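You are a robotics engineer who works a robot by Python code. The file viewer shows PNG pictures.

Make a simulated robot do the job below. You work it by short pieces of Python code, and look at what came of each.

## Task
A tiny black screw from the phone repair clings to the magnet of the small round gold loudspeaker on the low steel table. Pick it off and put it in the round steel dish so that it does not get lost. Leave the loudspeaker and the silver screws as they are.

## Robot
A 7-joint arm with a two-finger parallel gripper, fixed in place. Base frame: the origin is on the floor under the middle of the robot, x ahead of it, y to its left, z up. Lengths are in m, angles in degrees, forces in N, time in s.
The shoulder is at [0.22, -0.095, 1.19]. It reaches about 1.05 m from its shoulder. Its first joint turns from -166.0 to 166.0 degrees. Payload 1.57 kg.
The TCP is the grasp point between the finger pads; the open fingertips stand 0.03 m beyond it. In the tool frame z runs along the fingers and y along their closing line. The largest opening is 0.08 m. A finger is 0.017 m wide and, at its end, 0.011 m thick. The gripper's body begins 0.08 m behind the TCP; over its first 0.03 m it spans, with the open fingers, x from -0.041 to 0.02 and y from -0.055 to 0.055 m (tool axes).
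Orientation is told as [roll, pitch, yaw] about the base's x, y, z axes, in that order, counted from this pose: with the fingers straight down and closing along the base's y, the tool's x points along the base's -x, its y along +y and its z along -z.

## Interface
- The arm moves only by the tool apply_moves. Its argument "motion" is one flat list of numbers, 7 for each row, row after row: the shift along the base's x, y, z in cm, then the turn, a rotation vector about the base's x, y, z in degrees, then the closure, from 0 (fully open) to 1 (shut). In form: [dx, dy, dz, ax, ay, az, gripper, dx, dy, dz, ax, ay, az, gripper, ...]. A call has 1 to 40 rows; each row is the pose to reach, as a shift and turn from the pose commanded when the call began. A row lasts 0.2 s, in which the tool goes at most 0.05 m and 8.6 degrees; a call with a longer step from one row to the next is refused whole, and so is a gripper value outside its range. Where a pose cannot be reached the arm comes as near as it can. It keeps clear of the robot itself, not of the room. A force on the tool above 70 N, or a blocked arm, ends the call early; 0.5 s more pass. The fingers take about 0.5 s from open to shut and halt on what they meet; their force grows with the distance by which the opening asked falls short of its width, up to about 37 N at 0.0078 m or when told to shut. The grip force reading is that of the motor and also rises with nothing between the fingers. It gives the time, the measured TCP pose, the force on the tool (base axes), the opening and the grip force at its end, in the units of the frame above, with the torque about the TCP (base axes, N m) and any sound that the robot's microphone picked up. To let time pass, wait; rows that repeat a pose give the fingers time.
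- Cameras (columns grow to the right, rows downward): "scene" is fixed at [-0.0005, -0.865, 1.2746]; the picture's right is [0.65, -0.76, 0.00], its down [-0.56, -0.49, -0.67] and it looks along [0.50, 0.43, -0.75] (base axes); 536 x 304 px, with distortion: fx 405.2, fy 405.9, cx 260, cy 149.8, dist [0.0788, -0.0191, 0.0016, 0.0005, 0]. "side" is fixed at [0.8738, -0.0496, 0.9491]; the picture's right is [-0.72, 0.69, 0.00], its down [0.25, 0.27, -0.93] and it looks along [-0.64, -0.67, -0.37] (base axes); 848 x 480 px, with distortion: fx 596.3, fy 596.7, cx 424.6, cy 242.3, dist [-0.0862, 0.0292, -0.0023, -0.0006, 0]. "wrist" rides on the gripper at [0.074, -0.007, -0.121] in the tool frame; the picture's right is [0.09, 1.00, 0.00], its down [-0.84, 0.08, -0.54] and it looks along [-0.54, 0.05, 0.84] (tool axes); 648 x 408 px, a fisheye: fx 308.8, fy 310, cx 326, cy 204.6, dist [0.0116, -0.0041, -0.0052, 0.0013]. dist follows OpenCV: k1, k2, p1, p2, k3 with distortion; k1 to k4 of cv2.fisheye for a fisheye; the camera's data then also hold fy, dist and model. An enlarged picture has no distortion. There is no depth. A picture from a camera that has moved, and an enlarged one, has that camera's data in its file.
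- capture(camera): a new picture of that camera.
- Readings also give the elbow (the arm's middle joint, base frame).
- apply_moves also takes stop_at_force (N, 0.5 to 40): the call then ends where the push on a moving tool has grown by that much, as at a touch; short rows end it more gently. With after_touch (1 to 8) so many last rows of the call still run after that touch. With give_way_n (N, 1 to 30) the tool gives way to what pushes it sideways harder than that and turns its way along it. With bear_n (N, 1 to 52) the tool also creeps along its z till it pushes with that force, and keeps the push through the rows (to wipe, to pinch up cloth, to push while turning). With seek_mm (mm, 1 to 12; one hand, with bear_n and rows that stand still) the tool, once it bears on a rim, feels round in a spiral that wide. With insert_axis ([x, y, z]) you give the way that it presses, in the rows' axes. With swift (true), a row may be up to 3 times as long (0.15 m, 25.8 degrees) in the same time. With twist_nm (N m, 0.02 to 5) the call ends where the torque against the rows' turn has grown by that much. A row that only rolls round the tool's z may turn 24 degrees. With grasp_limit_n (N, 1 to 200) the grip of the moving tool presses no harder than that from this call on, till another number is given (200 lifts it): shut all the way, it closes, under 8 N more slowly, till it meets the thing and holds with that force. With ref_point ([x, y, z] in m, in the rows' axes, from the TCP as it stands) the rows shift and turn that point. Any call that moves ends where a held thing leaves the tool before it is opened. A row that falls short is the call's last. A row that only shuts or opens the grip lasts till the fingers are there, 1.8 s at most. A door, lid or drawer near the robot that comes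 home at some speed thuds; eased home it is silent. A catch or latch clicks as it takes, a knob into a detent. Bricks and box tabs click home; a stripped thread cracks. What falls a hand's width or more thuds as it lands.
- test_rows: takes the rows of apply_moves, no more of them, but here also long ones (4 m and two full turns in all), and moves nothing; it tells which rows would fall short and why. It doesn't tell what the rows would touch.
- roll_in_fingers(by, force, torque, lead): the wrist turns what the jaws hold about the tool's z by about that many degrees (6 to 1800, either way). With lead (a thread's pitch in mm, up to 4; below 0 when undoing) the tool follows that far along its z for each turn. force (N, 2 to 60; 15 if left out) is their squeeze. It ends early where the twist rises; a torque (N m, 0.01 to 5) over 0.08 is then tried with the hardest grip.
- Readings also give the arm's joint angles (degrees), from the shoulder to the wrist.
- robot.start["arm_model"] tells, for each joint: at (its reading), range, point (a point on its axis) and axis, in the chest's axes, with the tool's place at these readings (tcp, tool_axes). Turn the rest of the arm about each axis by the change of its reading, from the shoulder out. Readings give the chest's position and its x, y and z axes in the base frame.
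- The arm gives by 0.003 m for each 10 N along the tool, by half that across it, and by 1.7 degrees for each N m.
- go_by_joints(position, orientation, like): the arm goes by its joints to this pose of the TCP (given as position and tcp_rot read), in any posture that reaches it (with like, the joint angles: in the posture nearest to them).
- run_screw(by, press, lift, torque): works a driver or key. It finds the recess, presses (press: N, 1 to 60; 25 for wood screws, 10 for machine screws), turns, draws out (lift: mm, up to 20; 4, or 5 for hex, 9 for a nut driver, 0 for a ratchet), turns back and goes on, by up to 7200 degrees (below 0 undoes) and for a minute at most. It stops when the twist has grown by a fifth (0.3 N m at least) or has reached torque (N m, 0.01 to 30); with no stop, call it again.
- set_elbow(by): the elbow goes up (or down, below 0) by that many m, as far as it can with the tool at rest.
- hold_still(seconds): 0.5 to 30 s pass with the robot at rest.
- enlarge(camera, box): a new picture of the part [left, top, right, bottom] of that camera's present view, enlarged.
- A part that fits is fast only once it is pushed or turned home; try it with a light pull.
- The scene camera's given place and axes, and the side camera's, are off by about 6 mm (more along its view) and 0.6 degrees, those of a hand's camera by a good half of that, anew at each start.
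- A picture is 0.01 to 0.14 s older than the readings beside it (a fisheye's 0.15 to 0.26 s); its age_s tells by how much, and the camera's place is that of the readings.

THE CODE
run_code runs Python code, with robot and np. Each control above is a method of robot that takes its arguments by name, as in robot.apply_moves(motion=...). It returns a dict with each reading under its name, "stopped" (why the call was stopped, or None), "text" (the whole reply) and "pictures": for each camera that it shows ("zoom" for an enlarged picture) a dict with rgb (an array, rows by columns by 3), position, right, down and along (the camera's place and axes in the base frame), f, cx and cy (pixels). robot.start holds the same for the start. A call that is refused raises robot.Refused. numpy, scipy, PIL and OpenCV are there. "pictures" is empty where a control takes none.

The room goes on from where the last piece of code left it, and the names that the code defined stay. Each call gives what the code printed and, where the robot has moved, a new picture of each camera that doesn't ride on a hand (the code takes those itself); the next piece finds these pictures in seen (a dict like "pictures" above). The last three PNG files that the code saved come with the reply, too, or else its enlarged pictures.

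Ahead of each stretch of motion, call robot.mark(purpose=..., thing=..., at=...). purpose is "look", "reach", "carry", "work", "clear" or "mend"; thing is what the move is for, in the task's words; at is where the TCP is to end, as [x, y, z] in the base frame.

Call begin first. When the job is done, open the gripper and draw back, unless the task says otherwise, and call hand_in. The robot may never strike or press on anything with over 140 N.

Request:
begin()

```text
The code runs in /workdir/runs/start0.
time: 0.0
position: [0.0855, -0.4951, 0.7563]
tcp_rot: [0.2, 0.0, 0.0]
ft_force: [-0.3, 0.0, -0.5]
wrist_torque: [0.0, 0.0, 0.01]
opening: 0.0799
gripper_force: 0.0
joint angles: [99.0, 61.1, -10.7, 122.2, -70.1, -11.3, -28.7]
elbow: [0.151, -0.4892, 1.3648]
chest position: [0.2203, -0.002, 1.1902]
chest axes: [[1.0, 0.0002, -0.0005], [-0.0002, 1.0, 0.0018], [0.0005, -0.0018, 1.0]]
at 0 s; pictures: scene, side
```

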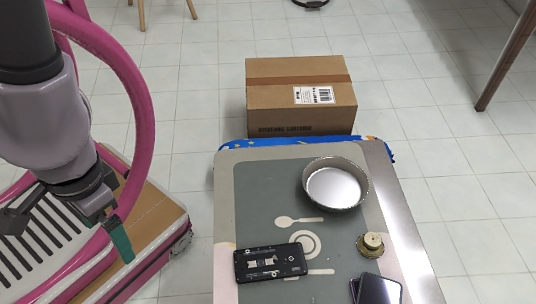

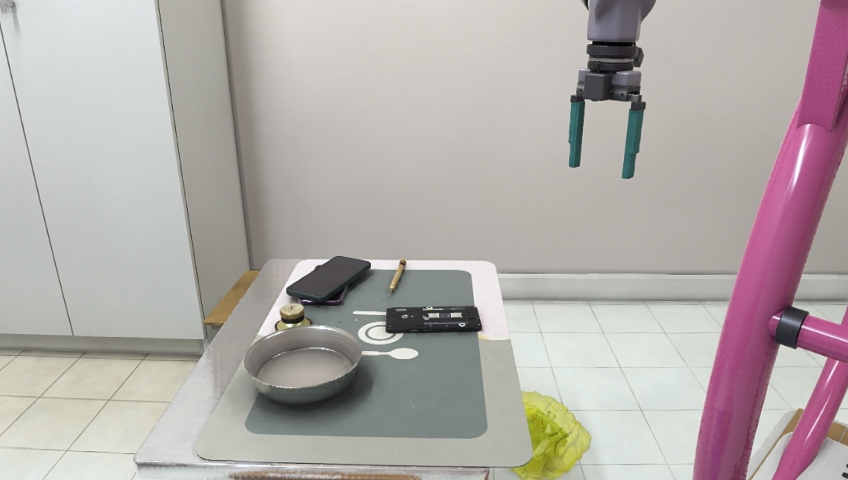

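```python
import json
from PIL import Image
print({k:(v if k!='pictures' else list(v.keys())) for k,v in robot.start.items()})
a=robot.enlarge(camera='side',box=[262,290,322,340])
b=robot.enlarge(camera='scene',box=[345,220,400,270])
for n,r in (('a',a),('b',b)):
    p=r['pictures']['zoom']; print({k:v for k,v in p.items() if k!='rgb'}, p['rgb'].shape)
    Image.fromarray(p['rgb']).save(n+'.png')
w=robot.capture(camera='wrist')
p=w['pictures']['wrist']; print({k:v for k,v in p.items() if k!='rgb'}, p['rgb'].shape)
Image.fromarray(p['rgb']).save('w.png')
```

```text
{'stopped': None, 'text': 'time: 0.0\nposition: [0.0855, -0.4951, 0.7563]\ntcp_rot: [0.2, 0.0, 0.0]\nft_force: [-0.3, 0.0, -0.5]\nwrist_torque: [0.0, 0.0, 0.01]\nopening: 0.0799\ngripper_force: 0.0\njoint angles: [99.0, 61.1, -10.7, 122.2, -70.1, -11.3, -28.7]\nelbow: [0.151, -0.4892, 1.3648]\nchest position: [0.2203, -0.002, 1.1902]\nchest axes: [[1.0, 0.0002, -0.0005], [-0.0002, 1.0, 0.0018], [0.0005, -0.0018, 1.0]]', 'time': 0.0, 'position': [0.0855, -0.4951, 0.7563], 'tcp_rot': [0.2, 0.0, 0.0], 'ft_force': [-0.3, 0.0, -0.5], 'wrist_torque': [0.0, 0.0, 0.01], 'opening': 0.0799, 'gripper_force': 0.0, 'joint angles': [99.0, 61.1, -10.7, 122.2, -70.1, -11.3, -28.7], 'elbow': [0.151, -0.4892, 1.3648], 'chest position': [0.2203, -0.002, 1.1902], 'chest axes': [[1.0, 0.0002, -0.0005], [-0.0002, 1.0, 0.0018], [0.0005, -0.0018, 1.0]], 'pictures': ['scene', 'wrist', 'side'], 'arm_model': {'at': [98.99, 61.12, -10.68, 122.17, -70.11, -11.31, -28.66], 'range': [[-164.0, 164.0], [-84.0, 118.0], [-147.0, 147.0], [2.0, 147.0], [-164.0, 164.0], [-164.0, 164.0], [-172.0, 172.0]], 'point': [[-0.0005, -0.0931, -0.1492], [-0.0006, -0.0929, 0.0008], [-0.0185, -0.2055, 0.0639], [-0.0706, -0.4863, 0.1764], [-0.0987, -0.5148, 0.0529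], [-0.1365, -0.4921, -0.2054], [-0.1365, -0.4923, -0.2754]], 'axis': [[0.0005, -0.0018, -1.0], [0.9877, -0.1563, 0.0008], [-0.1371, -0.864, 0.4844], [0.9567, -0.2423, -0.1614], [-0.1444, 0.0866, -0.9857], [0.4155, 0.7588, -0.5016], [0.0007, -0.0023, -1.0]], 'slides': [False, False, False, False, False, False, False], 'tcp': [-0.1364, -0.4926, -0.4304], 'tool_axes': [[-1.0, -0.0002, -0.0007], [-0.0002, 1.0, -0.0023], [0.0007, -0.0023, -1.0]]}}
{'position': array([ 0.8738, -0.0496,  0.9491]), 'right': array([-0.7232,  0.6907,  0.    ]), 'down': array([ 0.2531,  0.265 , -0.9305]), 'along': array([-0.6426, -0.6729, -0.3664]), 'f': 5656.4, 'cx': 1690.4, 'cy': -454.4, 'age_s': 0.048} (482, 848, 3)
{'position': array([-5.0000e-04, -8.6500e-01,  1.2746e+00]), 'right': array([ 0.6531, -0.7573,  0.    ]), 'down': array([-0.565 , -0.4873, -0.6659]), 'along': array([ 0.5042,  0.4349, -0.7461]), 'f': 2509.8, 'cx': -420.6, 'cy': -428.6, 'age_s': 0.056} (306, 536, 3)
{'position': array([ 0.0092, -0.5037,  0.8774]), 'right': array([-0.0918,  0.9958,  0.0018]), 'down': array([0.8372, 0.0762, 0.5416]), 'along': array([ 0.5392,  0.0512, -0.8406]), 'f': 308.8, 'cx': 326.0, 'cy': 204.6, 'fy': 310.0, 'dist': array([ 0.0116, -0.0041, -0.0052,  0.0013]), 'model': 'fisheye', 'age_s': 0.209} (408, 648, 3)
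at 0 s; pictures: a.png, b.png, w.png
```

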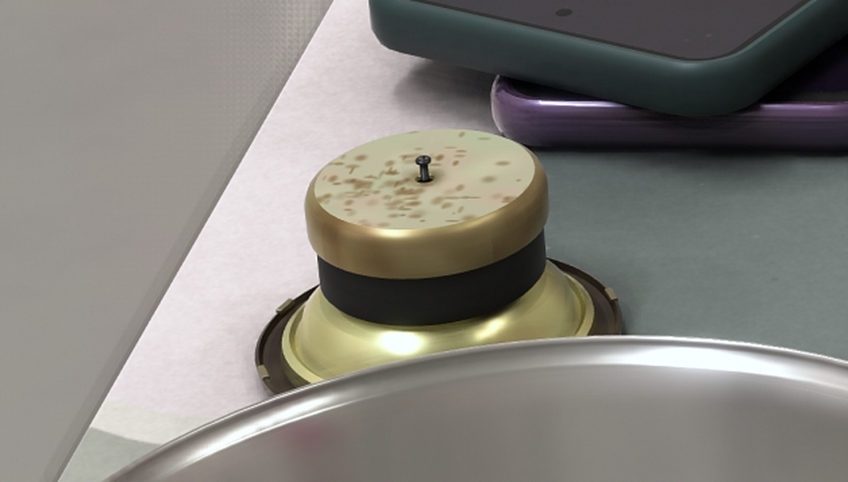

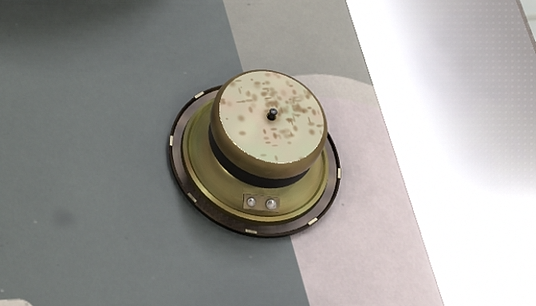

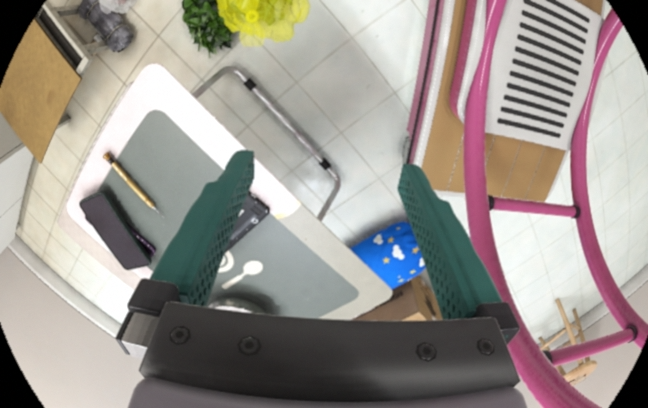

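```python
def zoom(cam,box,name=None):
    r=robot.enlarge(camera=cam,box=box); p=r['pictures']['zoom']
    if name: Image.fromarray(p['rgb']).save(name+'.png')
    return p
def ray(p,u,v):
    d=np.array(p['along'])+np.array(p['right'])*(u-p['cx'])/p['f']+np.array(p['down'])*(v-p['cy'])/p.get('fy',p['f'])
    return np.array(p['position']),d/np.linalg.norm(d)
def tri(rs):
    A=np.zeros((3,3));b=np.zeros(3)
    for o,d in rs:
        M=np.eye(3)-np.outer(d,d);A+=M;b+=M@o
    x=np.linalg.solve(A,b)
    return x,[np.linalg.norm((np.eye(3)-np.outer(d,d))@(x-o)) for o,d in rs]
def proj(p,X):
    v=np.array(X)-p['position']; z=v@p['along']
    return np.array([p['cx']+p['f']*(v@p['right'])/z,p['cy']+p.get('fy',p['f'])*(v@p['down'])/z])
pa=a['pictures']['zoom'];pb=b['pictures']['zoom']
print(tri([ray(pa,423,180),ray(pb,271,117)]))
print(tri([ray(pa,423,159),ray(pb,273,112)]))
za=zoom('side',[282,300,302,316],'a')
zb=zoom('scene',[362,228,384,250],'b')
zc=zoom('side',[230,250,510,410],'c')
for p in (za,zb,zc): print({k:v for k,v in p.items() if k!='rgb'}, p['rgb'].shape)
```

```text
(array([ 0.46950358, -0.76392904,  0.52800571]), [np.float64(0.0004694675370571694), np.float64(0.0004694675370569733)])
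(array([ 0.46922206, -0.76393239,  0.53165324]), [np.float64(0.0005286894280924507), np.float64(0.0005286894280924722)])
{'position': array([ 0.8738, -0.0496,  0.9491]), 'right': array([-0.7232,  0.6907,  0.    ]), 'down': array([ 0.2531,  0.265 , -0.9305]), 'along': array([-0.6426, -0.6729, -0.3664]), 'f': 8974.8, 'cx': 2430.8, 'cy': -754.3, 'age_s': 0.048} (482, 848, 3)
{'position': array([-5.0000e-04, -8.6500e-01,  1.2746e+00]), 'right': array([ 0.6531, -0.7573,  0.    ]), 'down': array([-0.565 , -0.4873, -0.6659]), 'along': array([ 0.5042,  0.4349, -0.7461]), 'f': 5711.6, 'cx': -1307.5, 'cy': -1087.9, 'age_s': 0.056} (306, 536, 3)
{'position': array([ 0.8738, -0.0496,  0.9491]), 'right': array([-0.7232,  0.6907,  0.    ]), 'down': array([ 0.2531,  0.265 , -0.9305]), 'along': array([-0.6426, -0.6729, -0.3664]), 'f': 1763.0, 'cx': 588.7, 'cy': -22.8, 'age_s': 0.048} (482, 848, 3)
at 0 s; pictures: a.png, b.png, c.png
```

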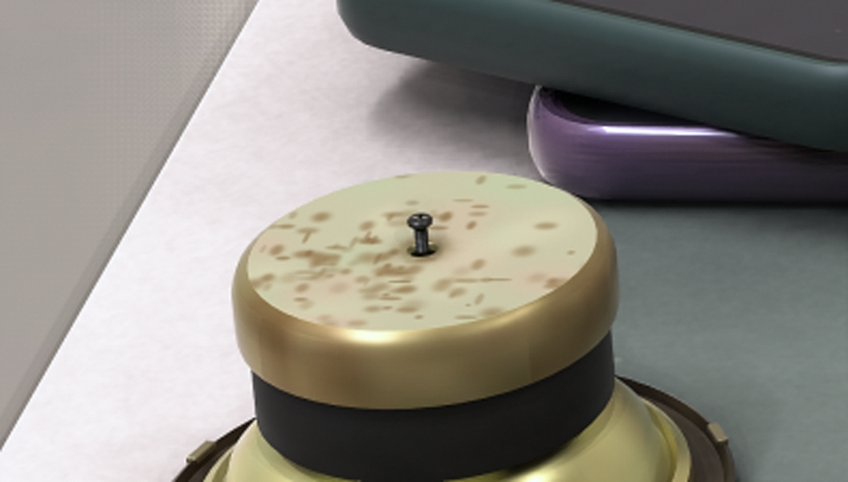

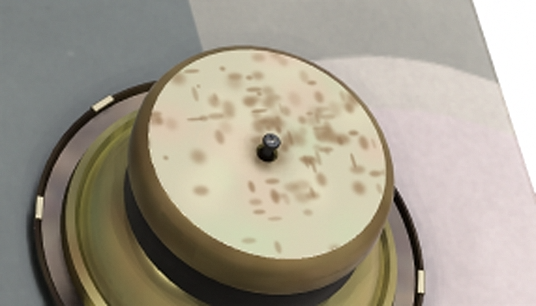

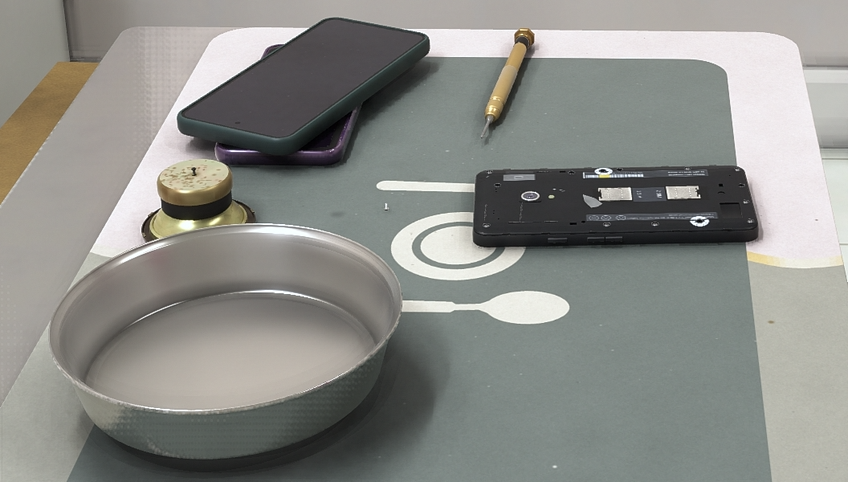

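```python
zd=zoom('side',[550,90,670,190],'a')
ze=zoom('scene',[290,145,390,225],'b')
zf=zoom('scene',[95,210,155,275],'c')
for p in (zd,ze,zf): print({k:v for k,v in p.items() if k!='rgb'}, p['rgb'].shape)
```

```text
{'position': array([ 0.8738, -0.0496,  0.9491]), 'right': array([-0.7232,  0.6907,  0.    ]), 'down': array([ 0.2531,  0.265 , -0.9305]), 'along': array([-0.6426, -0.6729, -0.3664]), 'f': 2807.0, 'cx': -461.2, 'cy': 728.5, 'age_s': 0.048} (482, 848, 3)
{'position': array([-5.0000e-04, -8.6500e-01,  1.2746e+00]), 'right': array([ 0.6531, -0.7573,  0.    ]), 'down': array([-0.565 , -0.4873, -0.6659]), 'along': array([ 0.5042,  0.4349, -0.7461]), 'f': 1559.8, 'cx': -37.7, 'cy': 18.3, 'age_s': 0.056} (306, 536, 3)
{'position': array([-5.0000e-04, -8.6500e-01,  1.2746e+00]), 'right': array([ 0.6531, -0.7573,  0.    ]), 'down': array([-0.565 , -0.4873, -0.6659]), 'along': array([ 0.5042,  0.4349, -0.7461]), 'f': 1934.7, 'cx': 904.1, 'cy': -282.8, 'age_s': 0.056} (306, 536, 3)
at 0 s; pictures: a.png, b.png, c.png
```

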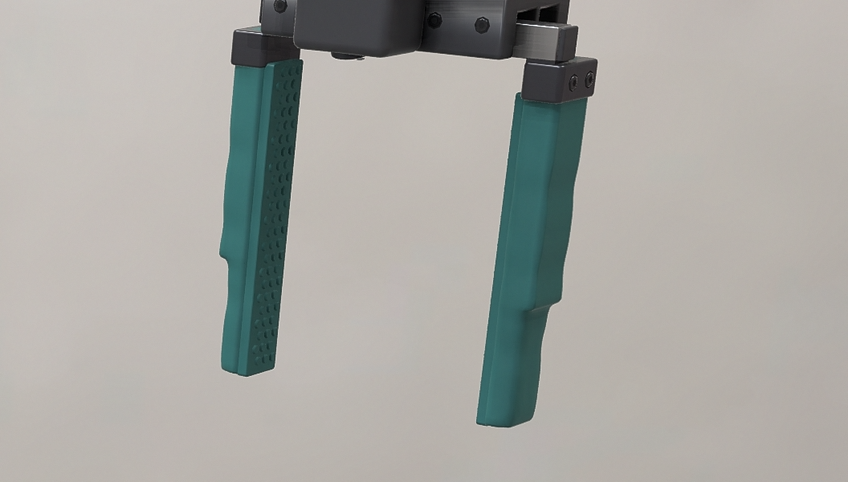

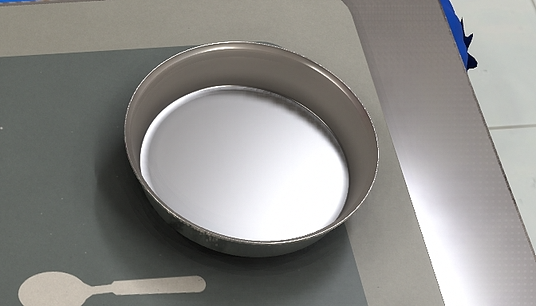

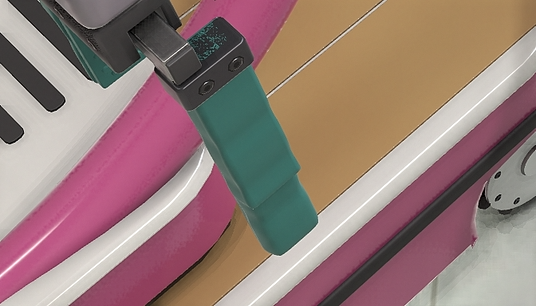

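```python
from scipy.optimize import least_squares
from scipy.spatial.transform import Rotation as R
P0=np.array(robot.start['position'])
for sy in (-1,1):
  for sx in (-1,1):
    X=P0+np.array([sx*0.0085,sy*0.04,-0.03]); print(sx,sy,proj(zd,X).round(1),proj(zf,(X+[0,sy*0.011,0])).round(1))
def onz(p,u,v,z):
    o,d=ray(p,u,v); return o+d*(z-o[2])/d[2]
def fitc(obs,x0):
    def res(x):
        out=[]
        for p,pts in obs:
            for u,v in pts:
                q=onz(p,u,v,x[2]); out.append(np.hypot(*(q[:2]-x[:2]))-x[3])
        return out
    s=least_squares(res,x0); return s.x,np.abs(s.fun).max()
print('rim',fitc([(ze,[(124,130),(235,41),(379,158),(270,243),(160,65),(340,80),(170,210),(345,218)]),(zc,[(49,335),(260,224),(402,295),(190,414),(100,268),(350,245),(340,380),(90,393)])],[0.55,-0.62,0.53,0.08]))
print('floor',fitc([(ze,[(140,155),(230,86),(349,180),(290,98),(175,100)]),(zc,[(255,292),(88,372),(150,314),(340,308),(373,335)])],[0.55,-0.62,0.5,0.07]))
print('magnet',fitc([(za,[(247,268),(450,171),(597,232),(390,330)]),(zb,[(148,135),(245,48),(386,178),(290,258)])],[0.47,-0.76,0.53,0.018]))
print('spoon end',tri([ray(ze,18,289),ray(zc,569,308)]))
print('screw base',tri([ray(za,421,251),ray(zb,268,153)]),'head',tri([ray(za,420,218),ray(zb,271,141)]))
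```

```text
-1 -1 [273.6 353.3] [274.8 264.2]
1 -1 [244.4 362.1] [319.9 225.1]
-1 1 [498.2 398.7] [82.3 73.4]
1 1 [470.1 408.6] [126.8  39.6]
rim (array([ 0.53659127, -0.62674144,  0.53911876,  0.07415743]), np.float64(0.0020114482863742705))
floor (array([ 0.53642032, -0.62669462,  0.51033063,  0.06291617]), np.float64(0.0006979287872267287))
magnet (array([ 0.46949159, -0.76373717,  0.52832288,  0.01710398]), np.float64(0.0006781793104178035))
spoon end (array([ 0.38584196, -0.57410507,  0.49937505]), [np.float64(5.740140554201969e-05), np.float64(5.740140554192336e-05)])
screw base (array([ 0.46950299, -0.76398013,  0.52818351]), [np.float64(0.0006292704677318262), np.float64(0.0006292704677319968)]) head (array([ 0.46928394, -0.76383268,  0.53183055]), [np.float64(0.0005575688437044198), np.float64(0.0005575688437044057)])
at 0 s; pictures: none, as the robot has not moved
```

```python
def rows_line(d,rot,g0,g1,n):
    out=[]
    for i in range(1,n+1):
        t=i/n; s=t*t*(3-2*t)
        out+=list(np.array(d)*100*s)+list(np.array(rot)*s)+[g0+(g1-g0)*s]
    return [float(x) for x in out]
T=np.array([0.4695,-0.764,0.588])
m=rows_line(T-P0,[0,0,58],0,0.82,18)
t=robot.test_rows(motion=m); print(t['text'])
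```

```text
every row is in reach
at 0 s; pictures: scene, side
```

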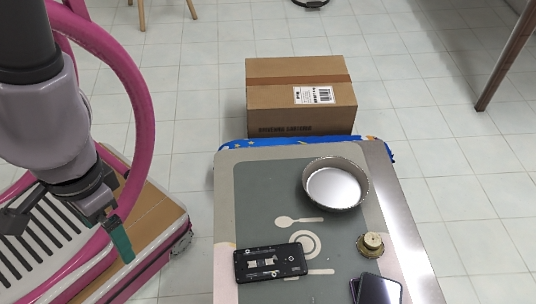

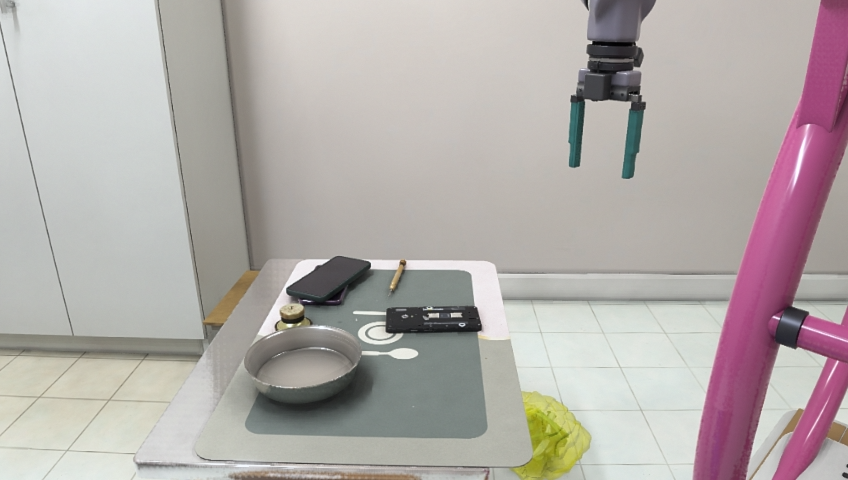

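```python
for tgt in ([0.4695,-0.764,0.56],[0.4695,-0.764,0.55],[0.475,-0.772,0.55],[0.48,-0.785,0.54],[0.5365,-0.627,0.53]):
    m2=m+list((np.array(tgt)-P0)*100)+[0,0,58,0.82]
    print(tgt,robot.test_rows(motion=[float(x) for x in m2])['text'])
am=robot.start['arm_model']
pts=np.array(am['point']);ax=np.array(am['axis']);q0=np.array(am['at'])
C=np.array(robot.start['chest position']);CA=np.array(robot.start['chest axes'])
def fk(q):
    Rm=np.eye(3);t=np.zeros(3)
    for i in range(7):
        Ri=R.from_rotvec(ax[i]/np.linalg.norm(ax[i])*np.radians(q[i]-q0[i])).as_matrix()
        ti=pts[i]-Ri@pts[i]
        t=Rm@ti+t;Rm=Rm@Ri
    return C+CA.T@(Rm@np.array(am['tcp'])+t), CA.T@Rm@np.array(am['tool_axes']).T
print(fk(q0))
q=q0.copy()
Rt=R.from_euler('z',58,degrees=True).as_matrix()@np.diag([-1,1,-1])
for s in np.linspace(0,1,8):
    tp=P0+(np.array([0.4695,-0.764,0.56])-P0)*s
    Rs=R.from_euler('z',58*s,degrees=True).as_matrix()@np.diag([-1,1,-1]);qp=q.copy()
    def res(x):
        p,Rm=fk(x); return np.r_[(p-tp)*1000,R.from_matrix(Rm@Rs.T).as_rotvec()*300,(x-qp)*0.01]
    q=least_squares(res,q).x; print(q.round(1),(fk(q)[0]-tp).round(4))
```

```text
[0.4695, -0.764, 0.56] every row is in reach
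[0.4695, -0.764, 0.55] every row is in reach
[0.475, -0.772, 0.55] would fall short: row 19 (row 19: the arm is stretched; short by 0.009 m and 0.0 degrees; no clear posture reaches the last pose from here; it does with the tool turned by [-29.0, -7.0, 0.0] degrees about the base axes)
[0.48, -0.785, 0.54] would fall short: row 19 (row 19: the arm is stretched; short by 0.03 m and 0.0 degrees; no clear posture reaches the last pose from here)
[0.5365, -0.627, 0.53] every row is in reach
(array([ 0.08378332, -0.49385256,  0.75898152]), array([[-1.00000031e+00, -4.01150000e-04,  2.00460000e-04],
       [-3.98740000e-04,  1.00000410e+00, -4.99860000e-04],
       [-2.00360000e-04, -4.99900000e-04, -1.00000449e+00]]))
[ 98.7  61.5 -10.6 121.9 -69.8 -11.3 -28.6] [-0. -0.  0.]
[ 96.8  64.9  -3.8 116.  -75.3  -4.1 -29.4] [ 0.  0. -0.]
[ 99.6  69.4   7.6 108.5 -74.7   8.7 -43.2] [ 0.  0. -0.]
[ 99.2  75.2  15.2  99.3 -72.8  18.3 -57.2] [0. 0. 0.]
[ 97.1  81.7  21.1  88.2 -70.9  27.  -71.8] [-0.  0.  0.]
[ 93.6  89.   26.2  74.6 -69.1  35.6 -87.6] [-0.  0.  0.]
[  88.3   97.5   31.2   56.6  -67.    45.  -105.9] [-0.  0.  0.]
[  76.2  112.2   37.9   20.2  -62.3   61.5 -135.3] [-0.  0.  0.]
at 0 s; pictures: scene, side
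```

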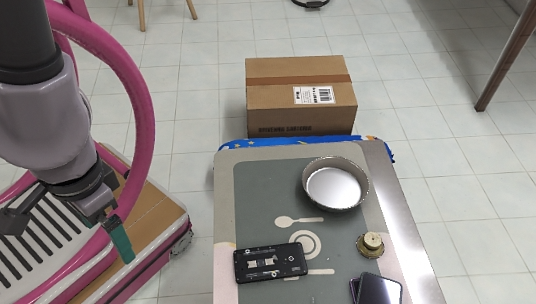

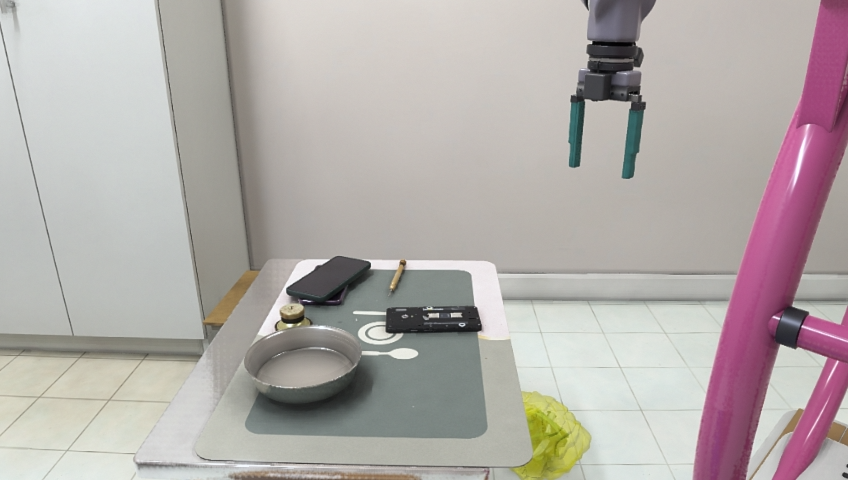

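```python
robot.mark(purpose='reach',thing='tiny black screw',at=[0.4695,-0.764,0.585])
T=np.array([0.4695,-0.764,0.585])
m=rows_line(T-P0,[0,0,60],0,0.82,18)
r=robot.apply_moves(motion=m); print(r['text'])
h1=r
s1=zoom('side',[262,272,322,330],'a')
c1=zoom('scene',[350,210,400,260],'b')
w=robot.capture(camera='wrist'); w1=w['pictures']['wrist']
Image.fromarray(w1['rgb']).save('w.png')
```

```text
time: 4.8
position: [0.4673, -0.7654, 0.5852]
tcp_rot: [-0.2, -0.1, 59.8]
ft_force: [-0.7, 1.0, 0.3]
wrist_torque: [0.0, -0.02, 0.01]
opening: 0.0149
gripper_force: 0.0
joint angles: [81.1, 104.5, 36.6, 36.2, -65.2, 56.5, -128.0]
elbow: [0.3077, -0.4985, 1.0484]
joints allow a turn about the tool's z of: [310.0, -40.0]
chest position: [0.2206, -0.0025, 1.1902]
chest axes: [[1.0, 0.0, -0.0008], [0.0, 1.0, 0.0022], [0.0008, -0.0022, 1.0]]
at 5 s; pictures: scene, side, a.png, b.png, w.png
```

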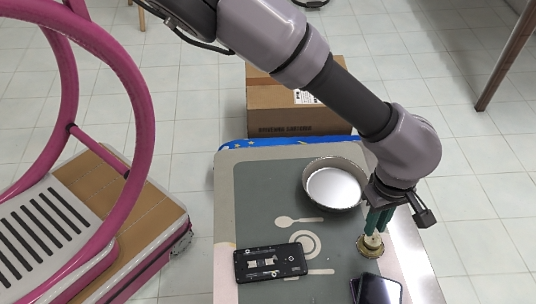

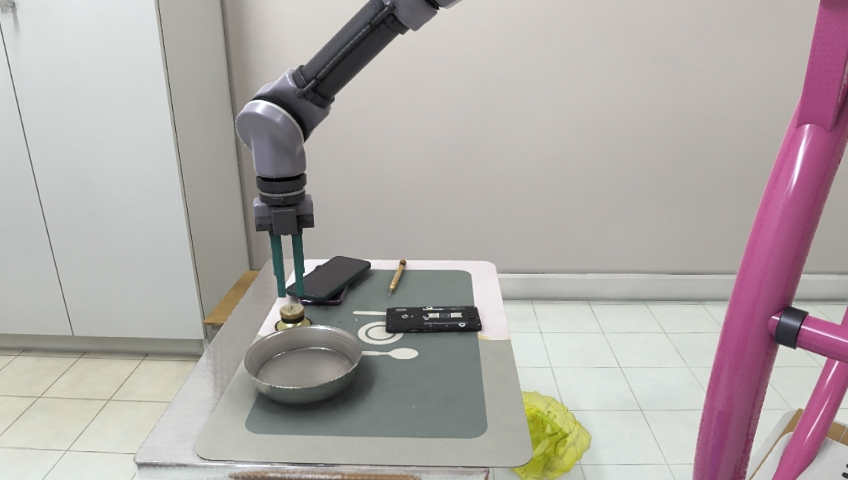

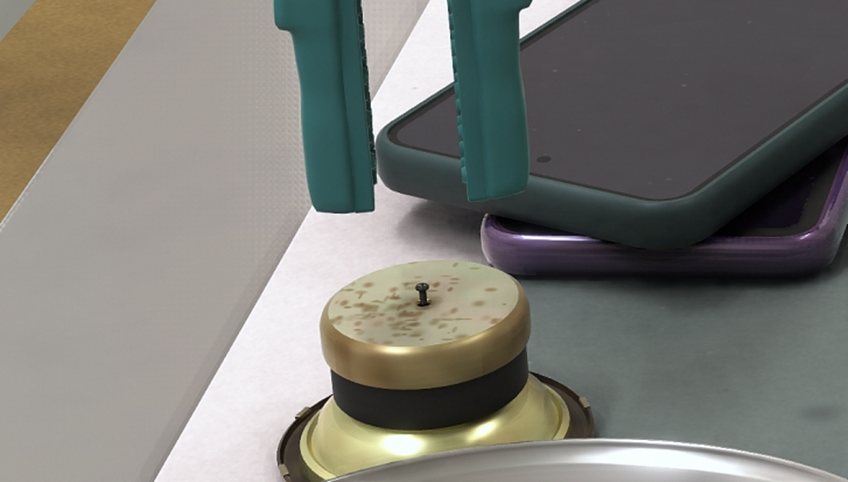

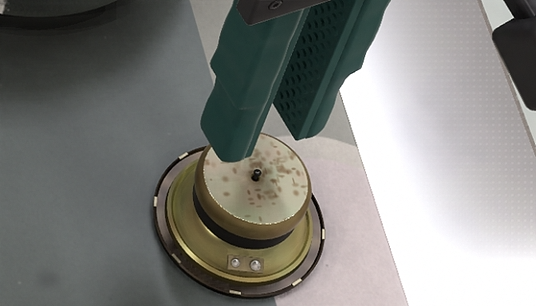

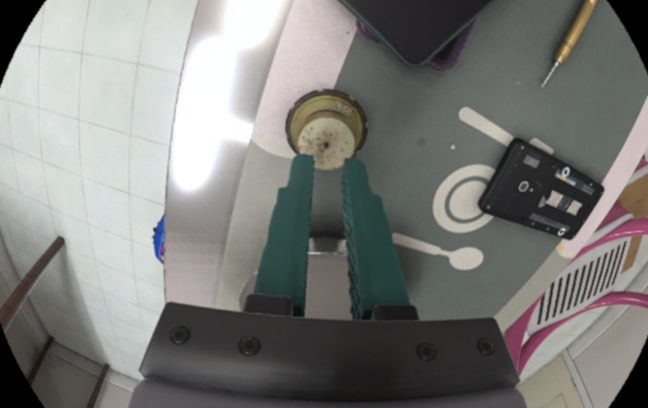

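```python
s2=zoom('side',[276,288,308,316],'a')
c2=zoom('scene',[362,222,390,246],'b')
w2=zoom('wrist',[286,120,366,185],'w')
for p in (s2,c2,w2): print({k:v for k,v in p.items() if k!='rgb'}, p['rgb'].shape)
def toolR(r): return R.from_euler('xyz',r['tcp_rot'],degrees=True).as_matrix()@np.diag([-1,1,-1])
Pt=np.array(h1['position']);Rt=toolR(h1)
for sy in (-1,1):
  for sx in (-1,1):
    X=Pt+Rt@np.array([sx*0.0075,sy*0.00745,0.03]); print(sx,sy,X.round(4),proj(s2,X).round(1),proj(c2,X).round(1),proj(w2,X).round(1))
Image.fromarray(c2['rgb']).resize((1072,612),Image.LANCZOS).save('b.png')
```

```text
{'position': array([ 0.8738, -0.0496,  0.9491]), 'right': array([-0.7232,  0.6907,  0.    ]), 'down': array([ 0.2531,  0.265 , -0.9305]), 'along': array([-0.6426, -0.6729, -0.3664]), 'f': 8974.8, 'cx': 2430.2, 'cy': -663.7, 'age_s': 0.088} (482, 848, 3)
{'position': array([-5.0000e-04, -8.6500e-01,  1.2746e+00]), 'right': array([ 0.6531, -0.7573,  0.    ]), 'down': array([-0.565 , -0.4873, -0.6659]), 'along': array([ 0.5042,  0.4349, -0.7461]), 'f': 5213.3, 'cx': -1208.6, 'cy': -915.8, 'age_s': 0.095} (306, 536, 3)
{'position': array([ 0.4353, -0.833 ,  0.707 ]), 'right': array([-0.9069,  0.4214, -0.0033]), 'down': array([0.3521, 0.7623, 0.5432]), 'along': array([ 0.2314,  0.4914, -0.8396]), 'f': 2417.3, 'cx': 323.8, 'cy': 740.2, 'age_s': 0.183} (648, 648, 3)
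-1 -1 [ 0.4776 -0.7627  0.5552] [326.1 125.3] [279.9  92.4] [207.7 544.3]
1 -1 [ 0.4701 -0.7756  0.5552] [323.   59.8] [328.5 172. ] [222.3 349.2]
-1 1 [ 0.4648 -0.7552  0.5552] [481.3 109.9] [196.  119.6] [416.1 561.3]
1 1 [ 0.4572 -0.7681  0.5552] [475.8  44.9] [243.8 199.9] [440.9 367.9]
at 5 s; pictures: a.png, w.png, b.png
```

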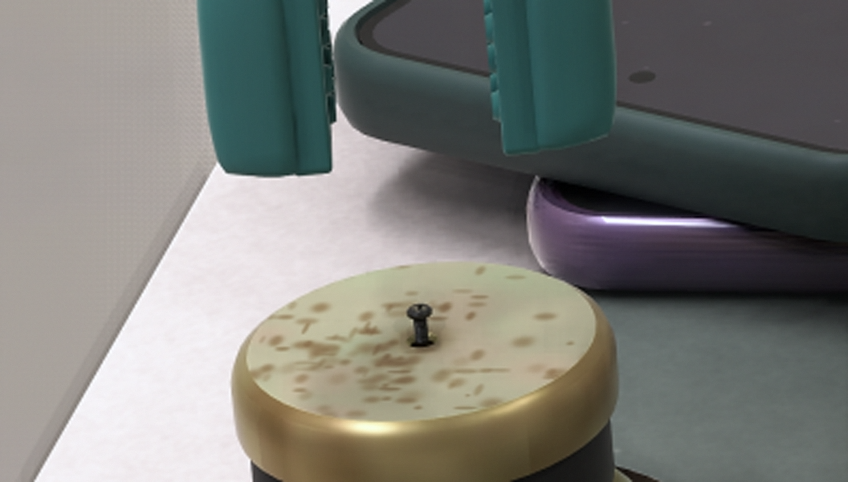

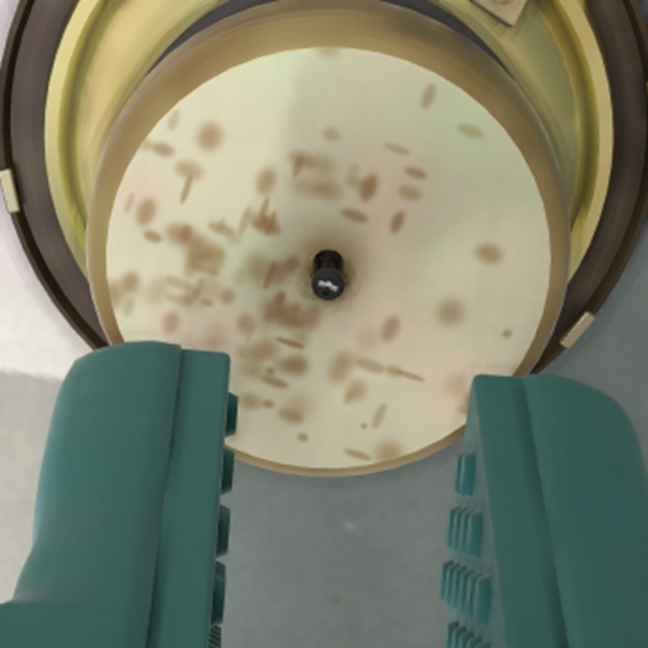

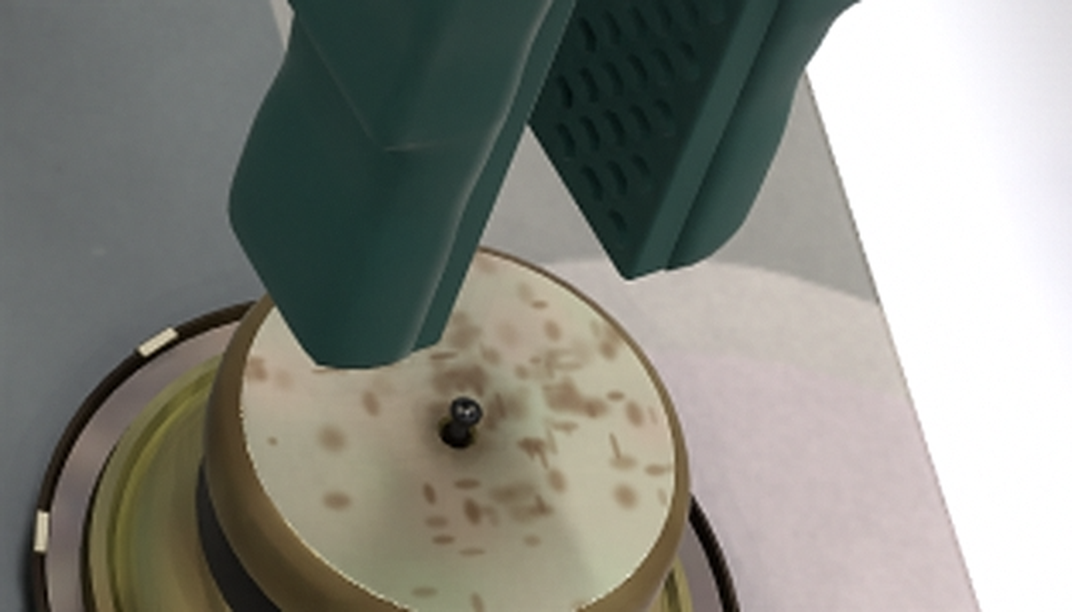

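```python
def solve(w_fixed=None,usew=True):
    def res(x):
        S=x[:3];w=x[3] if w_fixed is None else w_fixed;g=x[4];out=[]
        tip=lambda sx,sy:Pt+Rt@np.array([sx*w,sy*g,0.03])
        ob=[(s2,[(tip(-1,-1),(331,171)),(tip(-1,1),(505,154)),(S,(421,342)),(S+[0,0,x[5]],(419,310))]),
            (c2,[(tip(1,-1),(314,139.5)),(tip(1,1),(220,172)),(S,(228.5,216)),(S+[0,0,x[5]],(232.5,205))])]
        if usew: ob.append((w2,[(tip(1,-1),(229,354)),(tip(1,1),(474,376)),(S,(328,264)),(S+[0,0,x[5]],(328,285))]))
        for i,(p,l) in enumerate(ob):
            pp=dict(p);pp['position']=p['position']+x[6+3*i:9+3*i]
            for X,uv in l: out+=list((proj(pp,X)-uv)/2)
        out+=list(x[6:]/0.01)+[(x[3]-0.008)/0.002]
        return out
    s=least_squares(res,np.r_[0.4695,-0.764,0.53,0.008,0.0085,0.004,np.zeros(9)],x_scale=0.001)
    print(s.x.round(4),np.abs(s.fun).max().round(2),'tool',(Rt.T@(s.x[:3]-Pt)).round(4)); return s.x
x=solve();solve(0.008,False);solve(0.007,False);solve(0.0085)
```

```text
[ 4.663e-01 -7.700e-01  5.291e-01  8.000e-03  8.300e-03  3.700e-03
 -7.000e-04 -3.100e-03  3.300e-03 -2.700e-03 -5.500e-03 -6.000e-04
  1.100e-03 -8.000e-04 -1.600e-03] 0.88 tool [ 0.0045 -0.0013  0.0561]
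[ 4.665e-01 -7.697e-01  5.293e-01  8.000e-03  8.300e-03  3.600e-03
 -1.000e-04 -2.100e-03  3.800e-03 -1.700e-03 -5.100e-03 -2.000e-03
  0.000e+00  0.000e+00  0.000e+00] 0.51 tool [ 0.0042 -0.0013  0.0559]
[ 4.668e-01 -7.691e-01  5.301e-01  8.000e-03  8.400e-03  3.600e-03
  2.000e-04 -1.400e-03  4.700e-03 -3.000e-04 -4.200e-03 -3.100e-03
  0.000e+00  0.000e+00  0.000e+00] 0.67 tool [ 0.0035 -0.0012  0.0551]
[ 4.662e-01 -7.703e-01  5.288e-01  8.000e-03  8.300e-03  3.700e-03
 -9.000e-04 -3.500e-03  2.900e-03 -3.500e-03 -6.000e-03  1.000e-04
  8.000e-04 -1.200e-03 -1.600e-03] 0.96 tool [ 0.0049 -0.0013  0.0564]
at 5 s; pictures: none, as the robot has not moved
```

```python
S=x[:3].copy()
d=np.array([S[0]-Pt[0],S[1]-Pt[1],S[2]+0.03+0.002-Pt[2]]);print(d)
t=robot.test_rows(motion=rows_line(d+[0,0,-0.003],[0,0,0],0.82,0.9,6));print(t['text'])
if 'every row' in t['text']:
    robot.mark(purpose='reach',thing='tiny black screw',at=[float(v) for v in Pt+d])
    r=robot.apply_moves(motion=rows_line(d,[0,0,0],0.82,0.9,7),stop_at_force=4); print(r['text']);h2=r
    s3=zoom('side',[276,292,308,320],'a')
    c3=zoom('scene',[360,226,388,250],'b')
    w3=zoom('wrist',[296,130,360,185],'w')
    Image.fromarray(c3['rgb']).resize((1072,612),Image.LANCZOS).save('b.png')
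```

```text
[-0.00098153 -0.00457232 -0.02408215]
every row is in reach
time: 6.7
position: [0.4692, -0.7672, 0.5612]
tcp_rot: [-0.1, -0.2, 60.2]
ft_force: [-0.1, 0.6, 0.5]
wrist_torque: [0.0, 0.02, -0.02]
opening: 0.0099
gripper_force: 0.0
joint angles: [77.3, 111.1, 38.3, 22.6, -63.3, 60.9, -136.5]
elbow: [0.33, -0.4706, 1.0043]
joints allow a turn about the tool's z of: [310.0, -30.0]
chest position: [0.2207, -0.0024, 1.1901]
chest axes: [[1.0, 0.0, -0.0008], [0.0, 1.0, 0.0021], [0.0008, -0.0021, 1.0]]
at 7 s; pictures: scene, side, a.png, w.png, b.png
```

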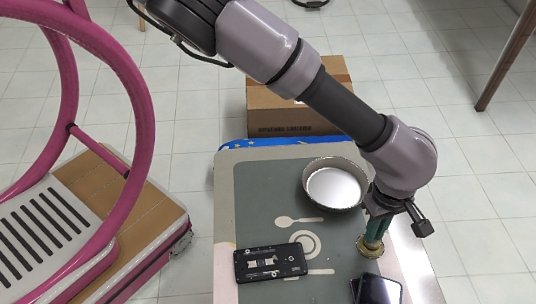

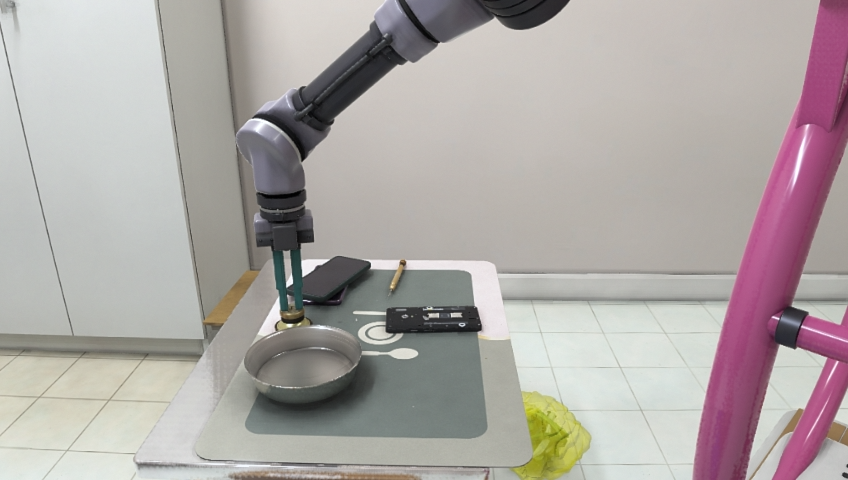

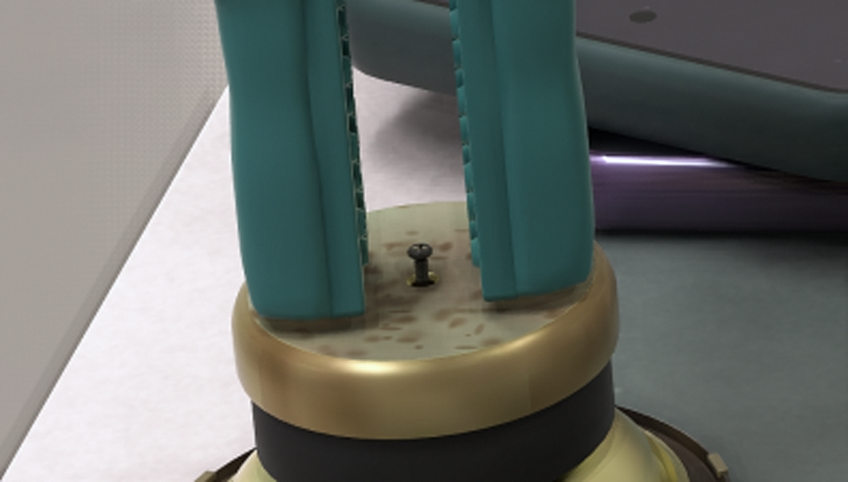

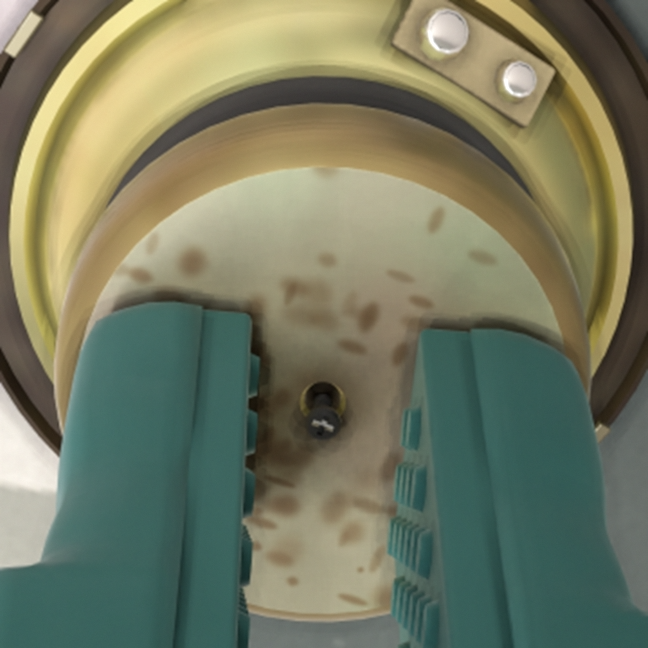

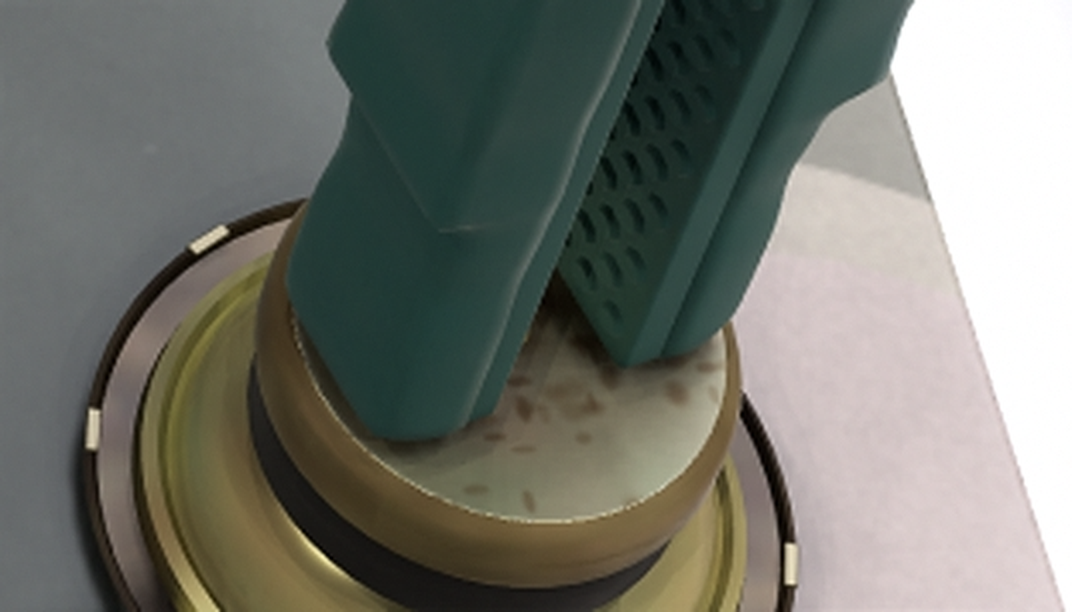

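```python
Rt2=toolR(h2);Pt2=np.array(h2['position'])
def wcam(p,P,Rm,Pread,Rread):
    q=dict(p);q['position']=P+Rm@(Rread.T@(p['position']-Pread));return q
def res(x):
    S=x[:3];w=x[3];g=x[4];hh=x[5];P2=x[15:18];g2=x[18];out=[]
    tip=lambda sx,sy:Pt+Rt@np.array([sx*w,sy*g,0.03])
    tip2=lambda sx,sy:P2+Rt2@np.array([sx*w,sy*g2,0.03])
    H=S+[0,0,hh]
    ob=[(0,s2,[(tip(-1,-1),(331,171)),(tip(-1,1),(505,154)),(S,(421,342)),(H,(419,310))]),
        (1,c2,[(tip(1,-1),(314,139.5)),(tip(1,1),(220,172)),(S,(228.5,216)),(H,(232.5,205))]),
        (2,w2,[(tip(1,-1),(229,354)),(tip(1,1),(474,376)),(S,(328,264)),(H,(328,285))]),
        (0,s3,[(tip2(-1,-1),(364,314)),(tip2(-1,1),(485,300)),(S,(421,282)),(H,(419,250))]),
        (1,c3,[(tip2(1,-1),(310.5,183.5)),(tip2(1,1),(245,207.5))]),
        (2,wcam(w3,P2,Rt2,Pt2,Rt2),[(tip2(1,-1),(251,314)),(tip2(1,1),(423,329)),(S,(323,402)),(H,(323,425))])]
    for i,p,l in ob:
        pp=dict(p);pp['position']=p['position']+x[6+3*i:9+3*i]
        for X,uv in l: out+=list((proj(pp,X)-uv)/2)
    out+=list(x[6:15]/0.01)+[(x[3]-0.008)/0.002]
    return out
s=least_squares(res,np.r_[S,0.008,0.0085,0.004,np.zeros(9),Pt2,0.006],x_scale=0.001)
print(s.x.round(4),np.abs(s.fun).max().round(2));print('screw foot in tool',(Rt2.T@(s.x[:3]-s.x[15:18])).round(4))
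```

```text
[ 0.4674 -0.7697  0.5285  0.0079  0.0091  0.0039  0.0202  0.0322  0.0233
 -0.0042 -0.0057  0.0028 -0.0013 -0.0092  0.0212  0.4684 -0.7686  0.5603
  0.0064] 10.11
screw foot in tool [0.0015 0.0004 0.0318]
at 7 s; pictures: none, as the robot has not moved
```

```python
print(np.round(s.fun*2,0))
for p,P,Rm in ((w2,Pt,Rt),(w3,Pt2,Rt2)):
    print((Rm.T@(p['position']-P)).round(4),[(Rm.T@p[k]).round(4) for k in ('right','down','along')],p['f'],p['cx'],p['cy'])
for p in (s2,s3,c2,c3): print(p['f'],p['cx'],p['cy'])
R0=R.from_euler('z',60,degrees=True).as_matrix()@np.diag([-1,1,-1])
ct={k:Rt.T@w2[k] for k in ('right','down','along')};cp=Rt.T@(w2['position']-Pt)
def wc(p,P,Rm,dp,dr):
    q=dict(p);q['position']=P+Rm@(cp+dp);Q=R.from_rotvec(dr).as_matrix()
    for k in ct:q[k]=Rm@Q@ct[k]
    return q
def fc(p,dp,dr):
    q=dict(p);q['position']=p['position']+dp;Q=R.from_rotvec(dr).as_matrix()
    for k in ct:q[k]=Q@p[k]
    return q
def res(x):
    S=x[:3];w=x[3];g=x[4];hh=x[5];P2=x[15:18];g2=x[18];out=[]
    Ra=R.from_rotvec(x[28:31]).as_matrix()@R0;Rb=R.from_rotvec(x[31:34]).as_matrix()@Ra
    tip=lambda sx,sy:Pt+Ra@np.array([sx*w,sy*g,0.03])
    tip2=lambda sx,sy:P2+Rb@np.array([sx*w,sy*g2,0.03])
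    H=S+[0,0,hh]
    ob=[(fc(s2,x[6:9],x[19:22]),[(tip(-1,-1),(331,171)),(tip(-1,1),(505,154)),(S,(421,342)),(H,(419,310))]),
        (fc(c2,x[9:12],x[22:25]),[(tip(1,-1),(314,139.5)),(tip(1,1),(220,172)),(S,(228.5,216)),(H,(232.5,205))]),
        (wc(w2,Pt,Ra,x[12:15],x[25:28]),[(tip(1,-1),(229,354)),(tip(1,1),(474,376)),(S,(328,264)),(H,(328,285))]),
        (fc(s3,x[6:9],x[19:22]),[(tip2(-1,-1),(364,314)),(tip2(-1,1),(485,300)),(S,(421,282)),(H,(419,250))]),
        (fc(c3,x[9:12],x[22:25]),[(tip2(1,-1),(310.5,183.5)),(tip2(1,1),(245,207.5))]),
        (wc(w3,P2,Rb,x[12:15],x[25:28]),[(tip2(1,-1),(251,314)),(tip2(1,1),(423,329)),(S,(323,402)),(H,(323,425))])]
    for p,l in ob:
        for X,uv in l: out+=list((proj(p,X)-uv)/2)
    out+=list(x[6:12]/0.006)+list(x[12:15]/0.003)+[(x[3]-0.008)/0.002]+list(x[19:28]/0.008)+list(x[28:31]/0.006)+list(x[31:34]/0.003)
    return out
s=least_squares(res,np.r_[S,0.008,0.0085,0.004,np.zeros(9),Pt2,0.006,np.zeros(15)],x_scale=0.001)
print(s.x.round(4),np.round(s.fun*2,0));print('screw foot in tool',(R0.T@(s.x[:3]-s.x[15:18])).round(4))
```

```text
[  2.  -1.   9.  -2.  -0.   1.  -1.  -0.   3.   2.  -6.   3.   0.   1.
   1.  -0.  20. -17.  11. -18.   7.   2.   7.  -2.  -8.   1.  -3.   1.
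   0.   0.  -1.  -1.   4.  -3.  -1.  -3. -13.  17. -20.  17.  -5.   1.
  -5.   0.   4.   6.   5.  -1.  -1.   1.  -0.  -2.   4.  -0.]
[ 0.0743 -0.0068 -0.1219] [array([ 9.200e-02,  9.958e-01, -3.000e-04]), array([-0.8369,  0.0772, -0.542 ]), array([-0.5396,  0.0501,  0.8404])] 2417.3 323.8 740.2
[ 0.0766 -0.0048 -0.1207] [array([ 9.290e-02,  9.957e-01, -3.000e-04]), array([-0.8371,  0.078 , -0.5414]), array([-0.5392,  0.0506,  0.8407])] 2417.3 307.6 698.1
8974.8 2430.2 -663.7
8974.8 2430.8 -724.1
5213.3 -1208.6 -915.8
5213.3 -1182.8 -967.3
[ 4.663e-01 -7.700e-01  5.291e-01  8.200e-03  8.300e-03  3.600e-03
 -3.000e-04 -1.000e-03  1.400e-03 -3.000e-04 -1.400e-03  2.000e-04
  1.000e-03 -1.100e-03  8.000e-04  4.667e-01 -7.689e-01  5.611e-01
  5.900e-03 -1.800e-03  2.400e-03  1.400e-03 -3.600e-03  3.000e-03
 -3.100e-03  2.400e-03 -2.600e-03 -1.600e-03  1.400e-03 -2.200e-03
  5.000e-04 -1.000e-04  1.000e-04  0.000e+00] [ 0.  0. -0. -0. -0.  0. -1.  0. -0. -0. -0. -1. -0.  0.  1.  0.  1. -1.
  1. -1. -0.  2. -0. -1.  1. -1.  0.  0.  1.  0. -0. -0. -0.  1.  0. -1.
 -1.  1. -1.  1.  0. -0.  0.  0. -0. -0.  0. -0. -0.  0.  1. -1.  1.  0.
 -0.  1.  0. -1.  1. -1.  1. -1. -0.  0. -1.  0. -0.  0.  0.]
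screw foot in tool [ 0.0012 -0.0002  0.032 ]
at 7 s; pictures: none, as the robot has not moved
```

```python
d=R0@np.array([0.0008,-0.0002,0.0013]);print(d)
robot.mark(purpose='reach',thing='tiny black screw',at=[0.4663,-0.7697,0.5598])
m=rows_line(d,[0,0,0],0.9,0.9,2)
r=robot.apply_moves(motion=m,stop_at_force=3); print(r['text'])
if not r['stopped']:
    r=robot.apply_moves(motion=[0,0,0,0,0,0,1.0],grasp_limit_n=7); print(r['text'])
s4=zoom('side',[276,292,308,320],'a')
w4=zoom('wrist',[306,140,350,180],'w')
```

```text
[-0.00022679 -0.00079282 -0.0013    ]
time: 7.4
position: [0.4672, -0.7694, 0.5612]
tcp_rot: [-0.1, -0.2, 60.2]
ft_force: [0.2, 0.3, -0.6]
wrist_torque: [0.01, -0.01, 0.02]
opening: 0.0099
gripper_force: 0.1
joint angles: [77.1, 111.4, 38.4, 21.7, -63.2, 61.3, -137.1]
elbow: [0.3315, -0.4725, 1.0009]
joints allow a turn about the tool's z of: [310.0, -30.0]
chest position: [0.2206, -0.0024, 1.1901]
chest axes: [[1.0, 0.0, -0.0008], [0.0, 1.0, 0.0021], [0.0008, -0.0021, 1.0]]
time: 8.8
position: [0.4676, -0.7678, 0.5613]
tcp_rot: [0.2, -0.3, 60.2]
ft_force: [-0.5, 0.1, 0.1]
mean force: [-0.02, -0.04, 0.35]
wrist_torque: [-0.01, 0.04, -0.01]
opening: 0.0023
gripper_force: 7.4
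joint angles: [76.9, 111.6, 38.4, 21.2, -63.1, 61.9, -137.5]
elbow: [0.3339, -0.4712, 1.005]
joints allow a turn about the tool's z of: [310.0, -30.0]
chest position: [0.2206, -0.0024, 1.1902]
chest axes: [[1.0, 0.0001, -0.0008], [-0.0001, 1.0, 0.0021], [0.0008, -0.0021, 1.0]]
at 9 s; pictures: scene, side, a.png, w.png
```

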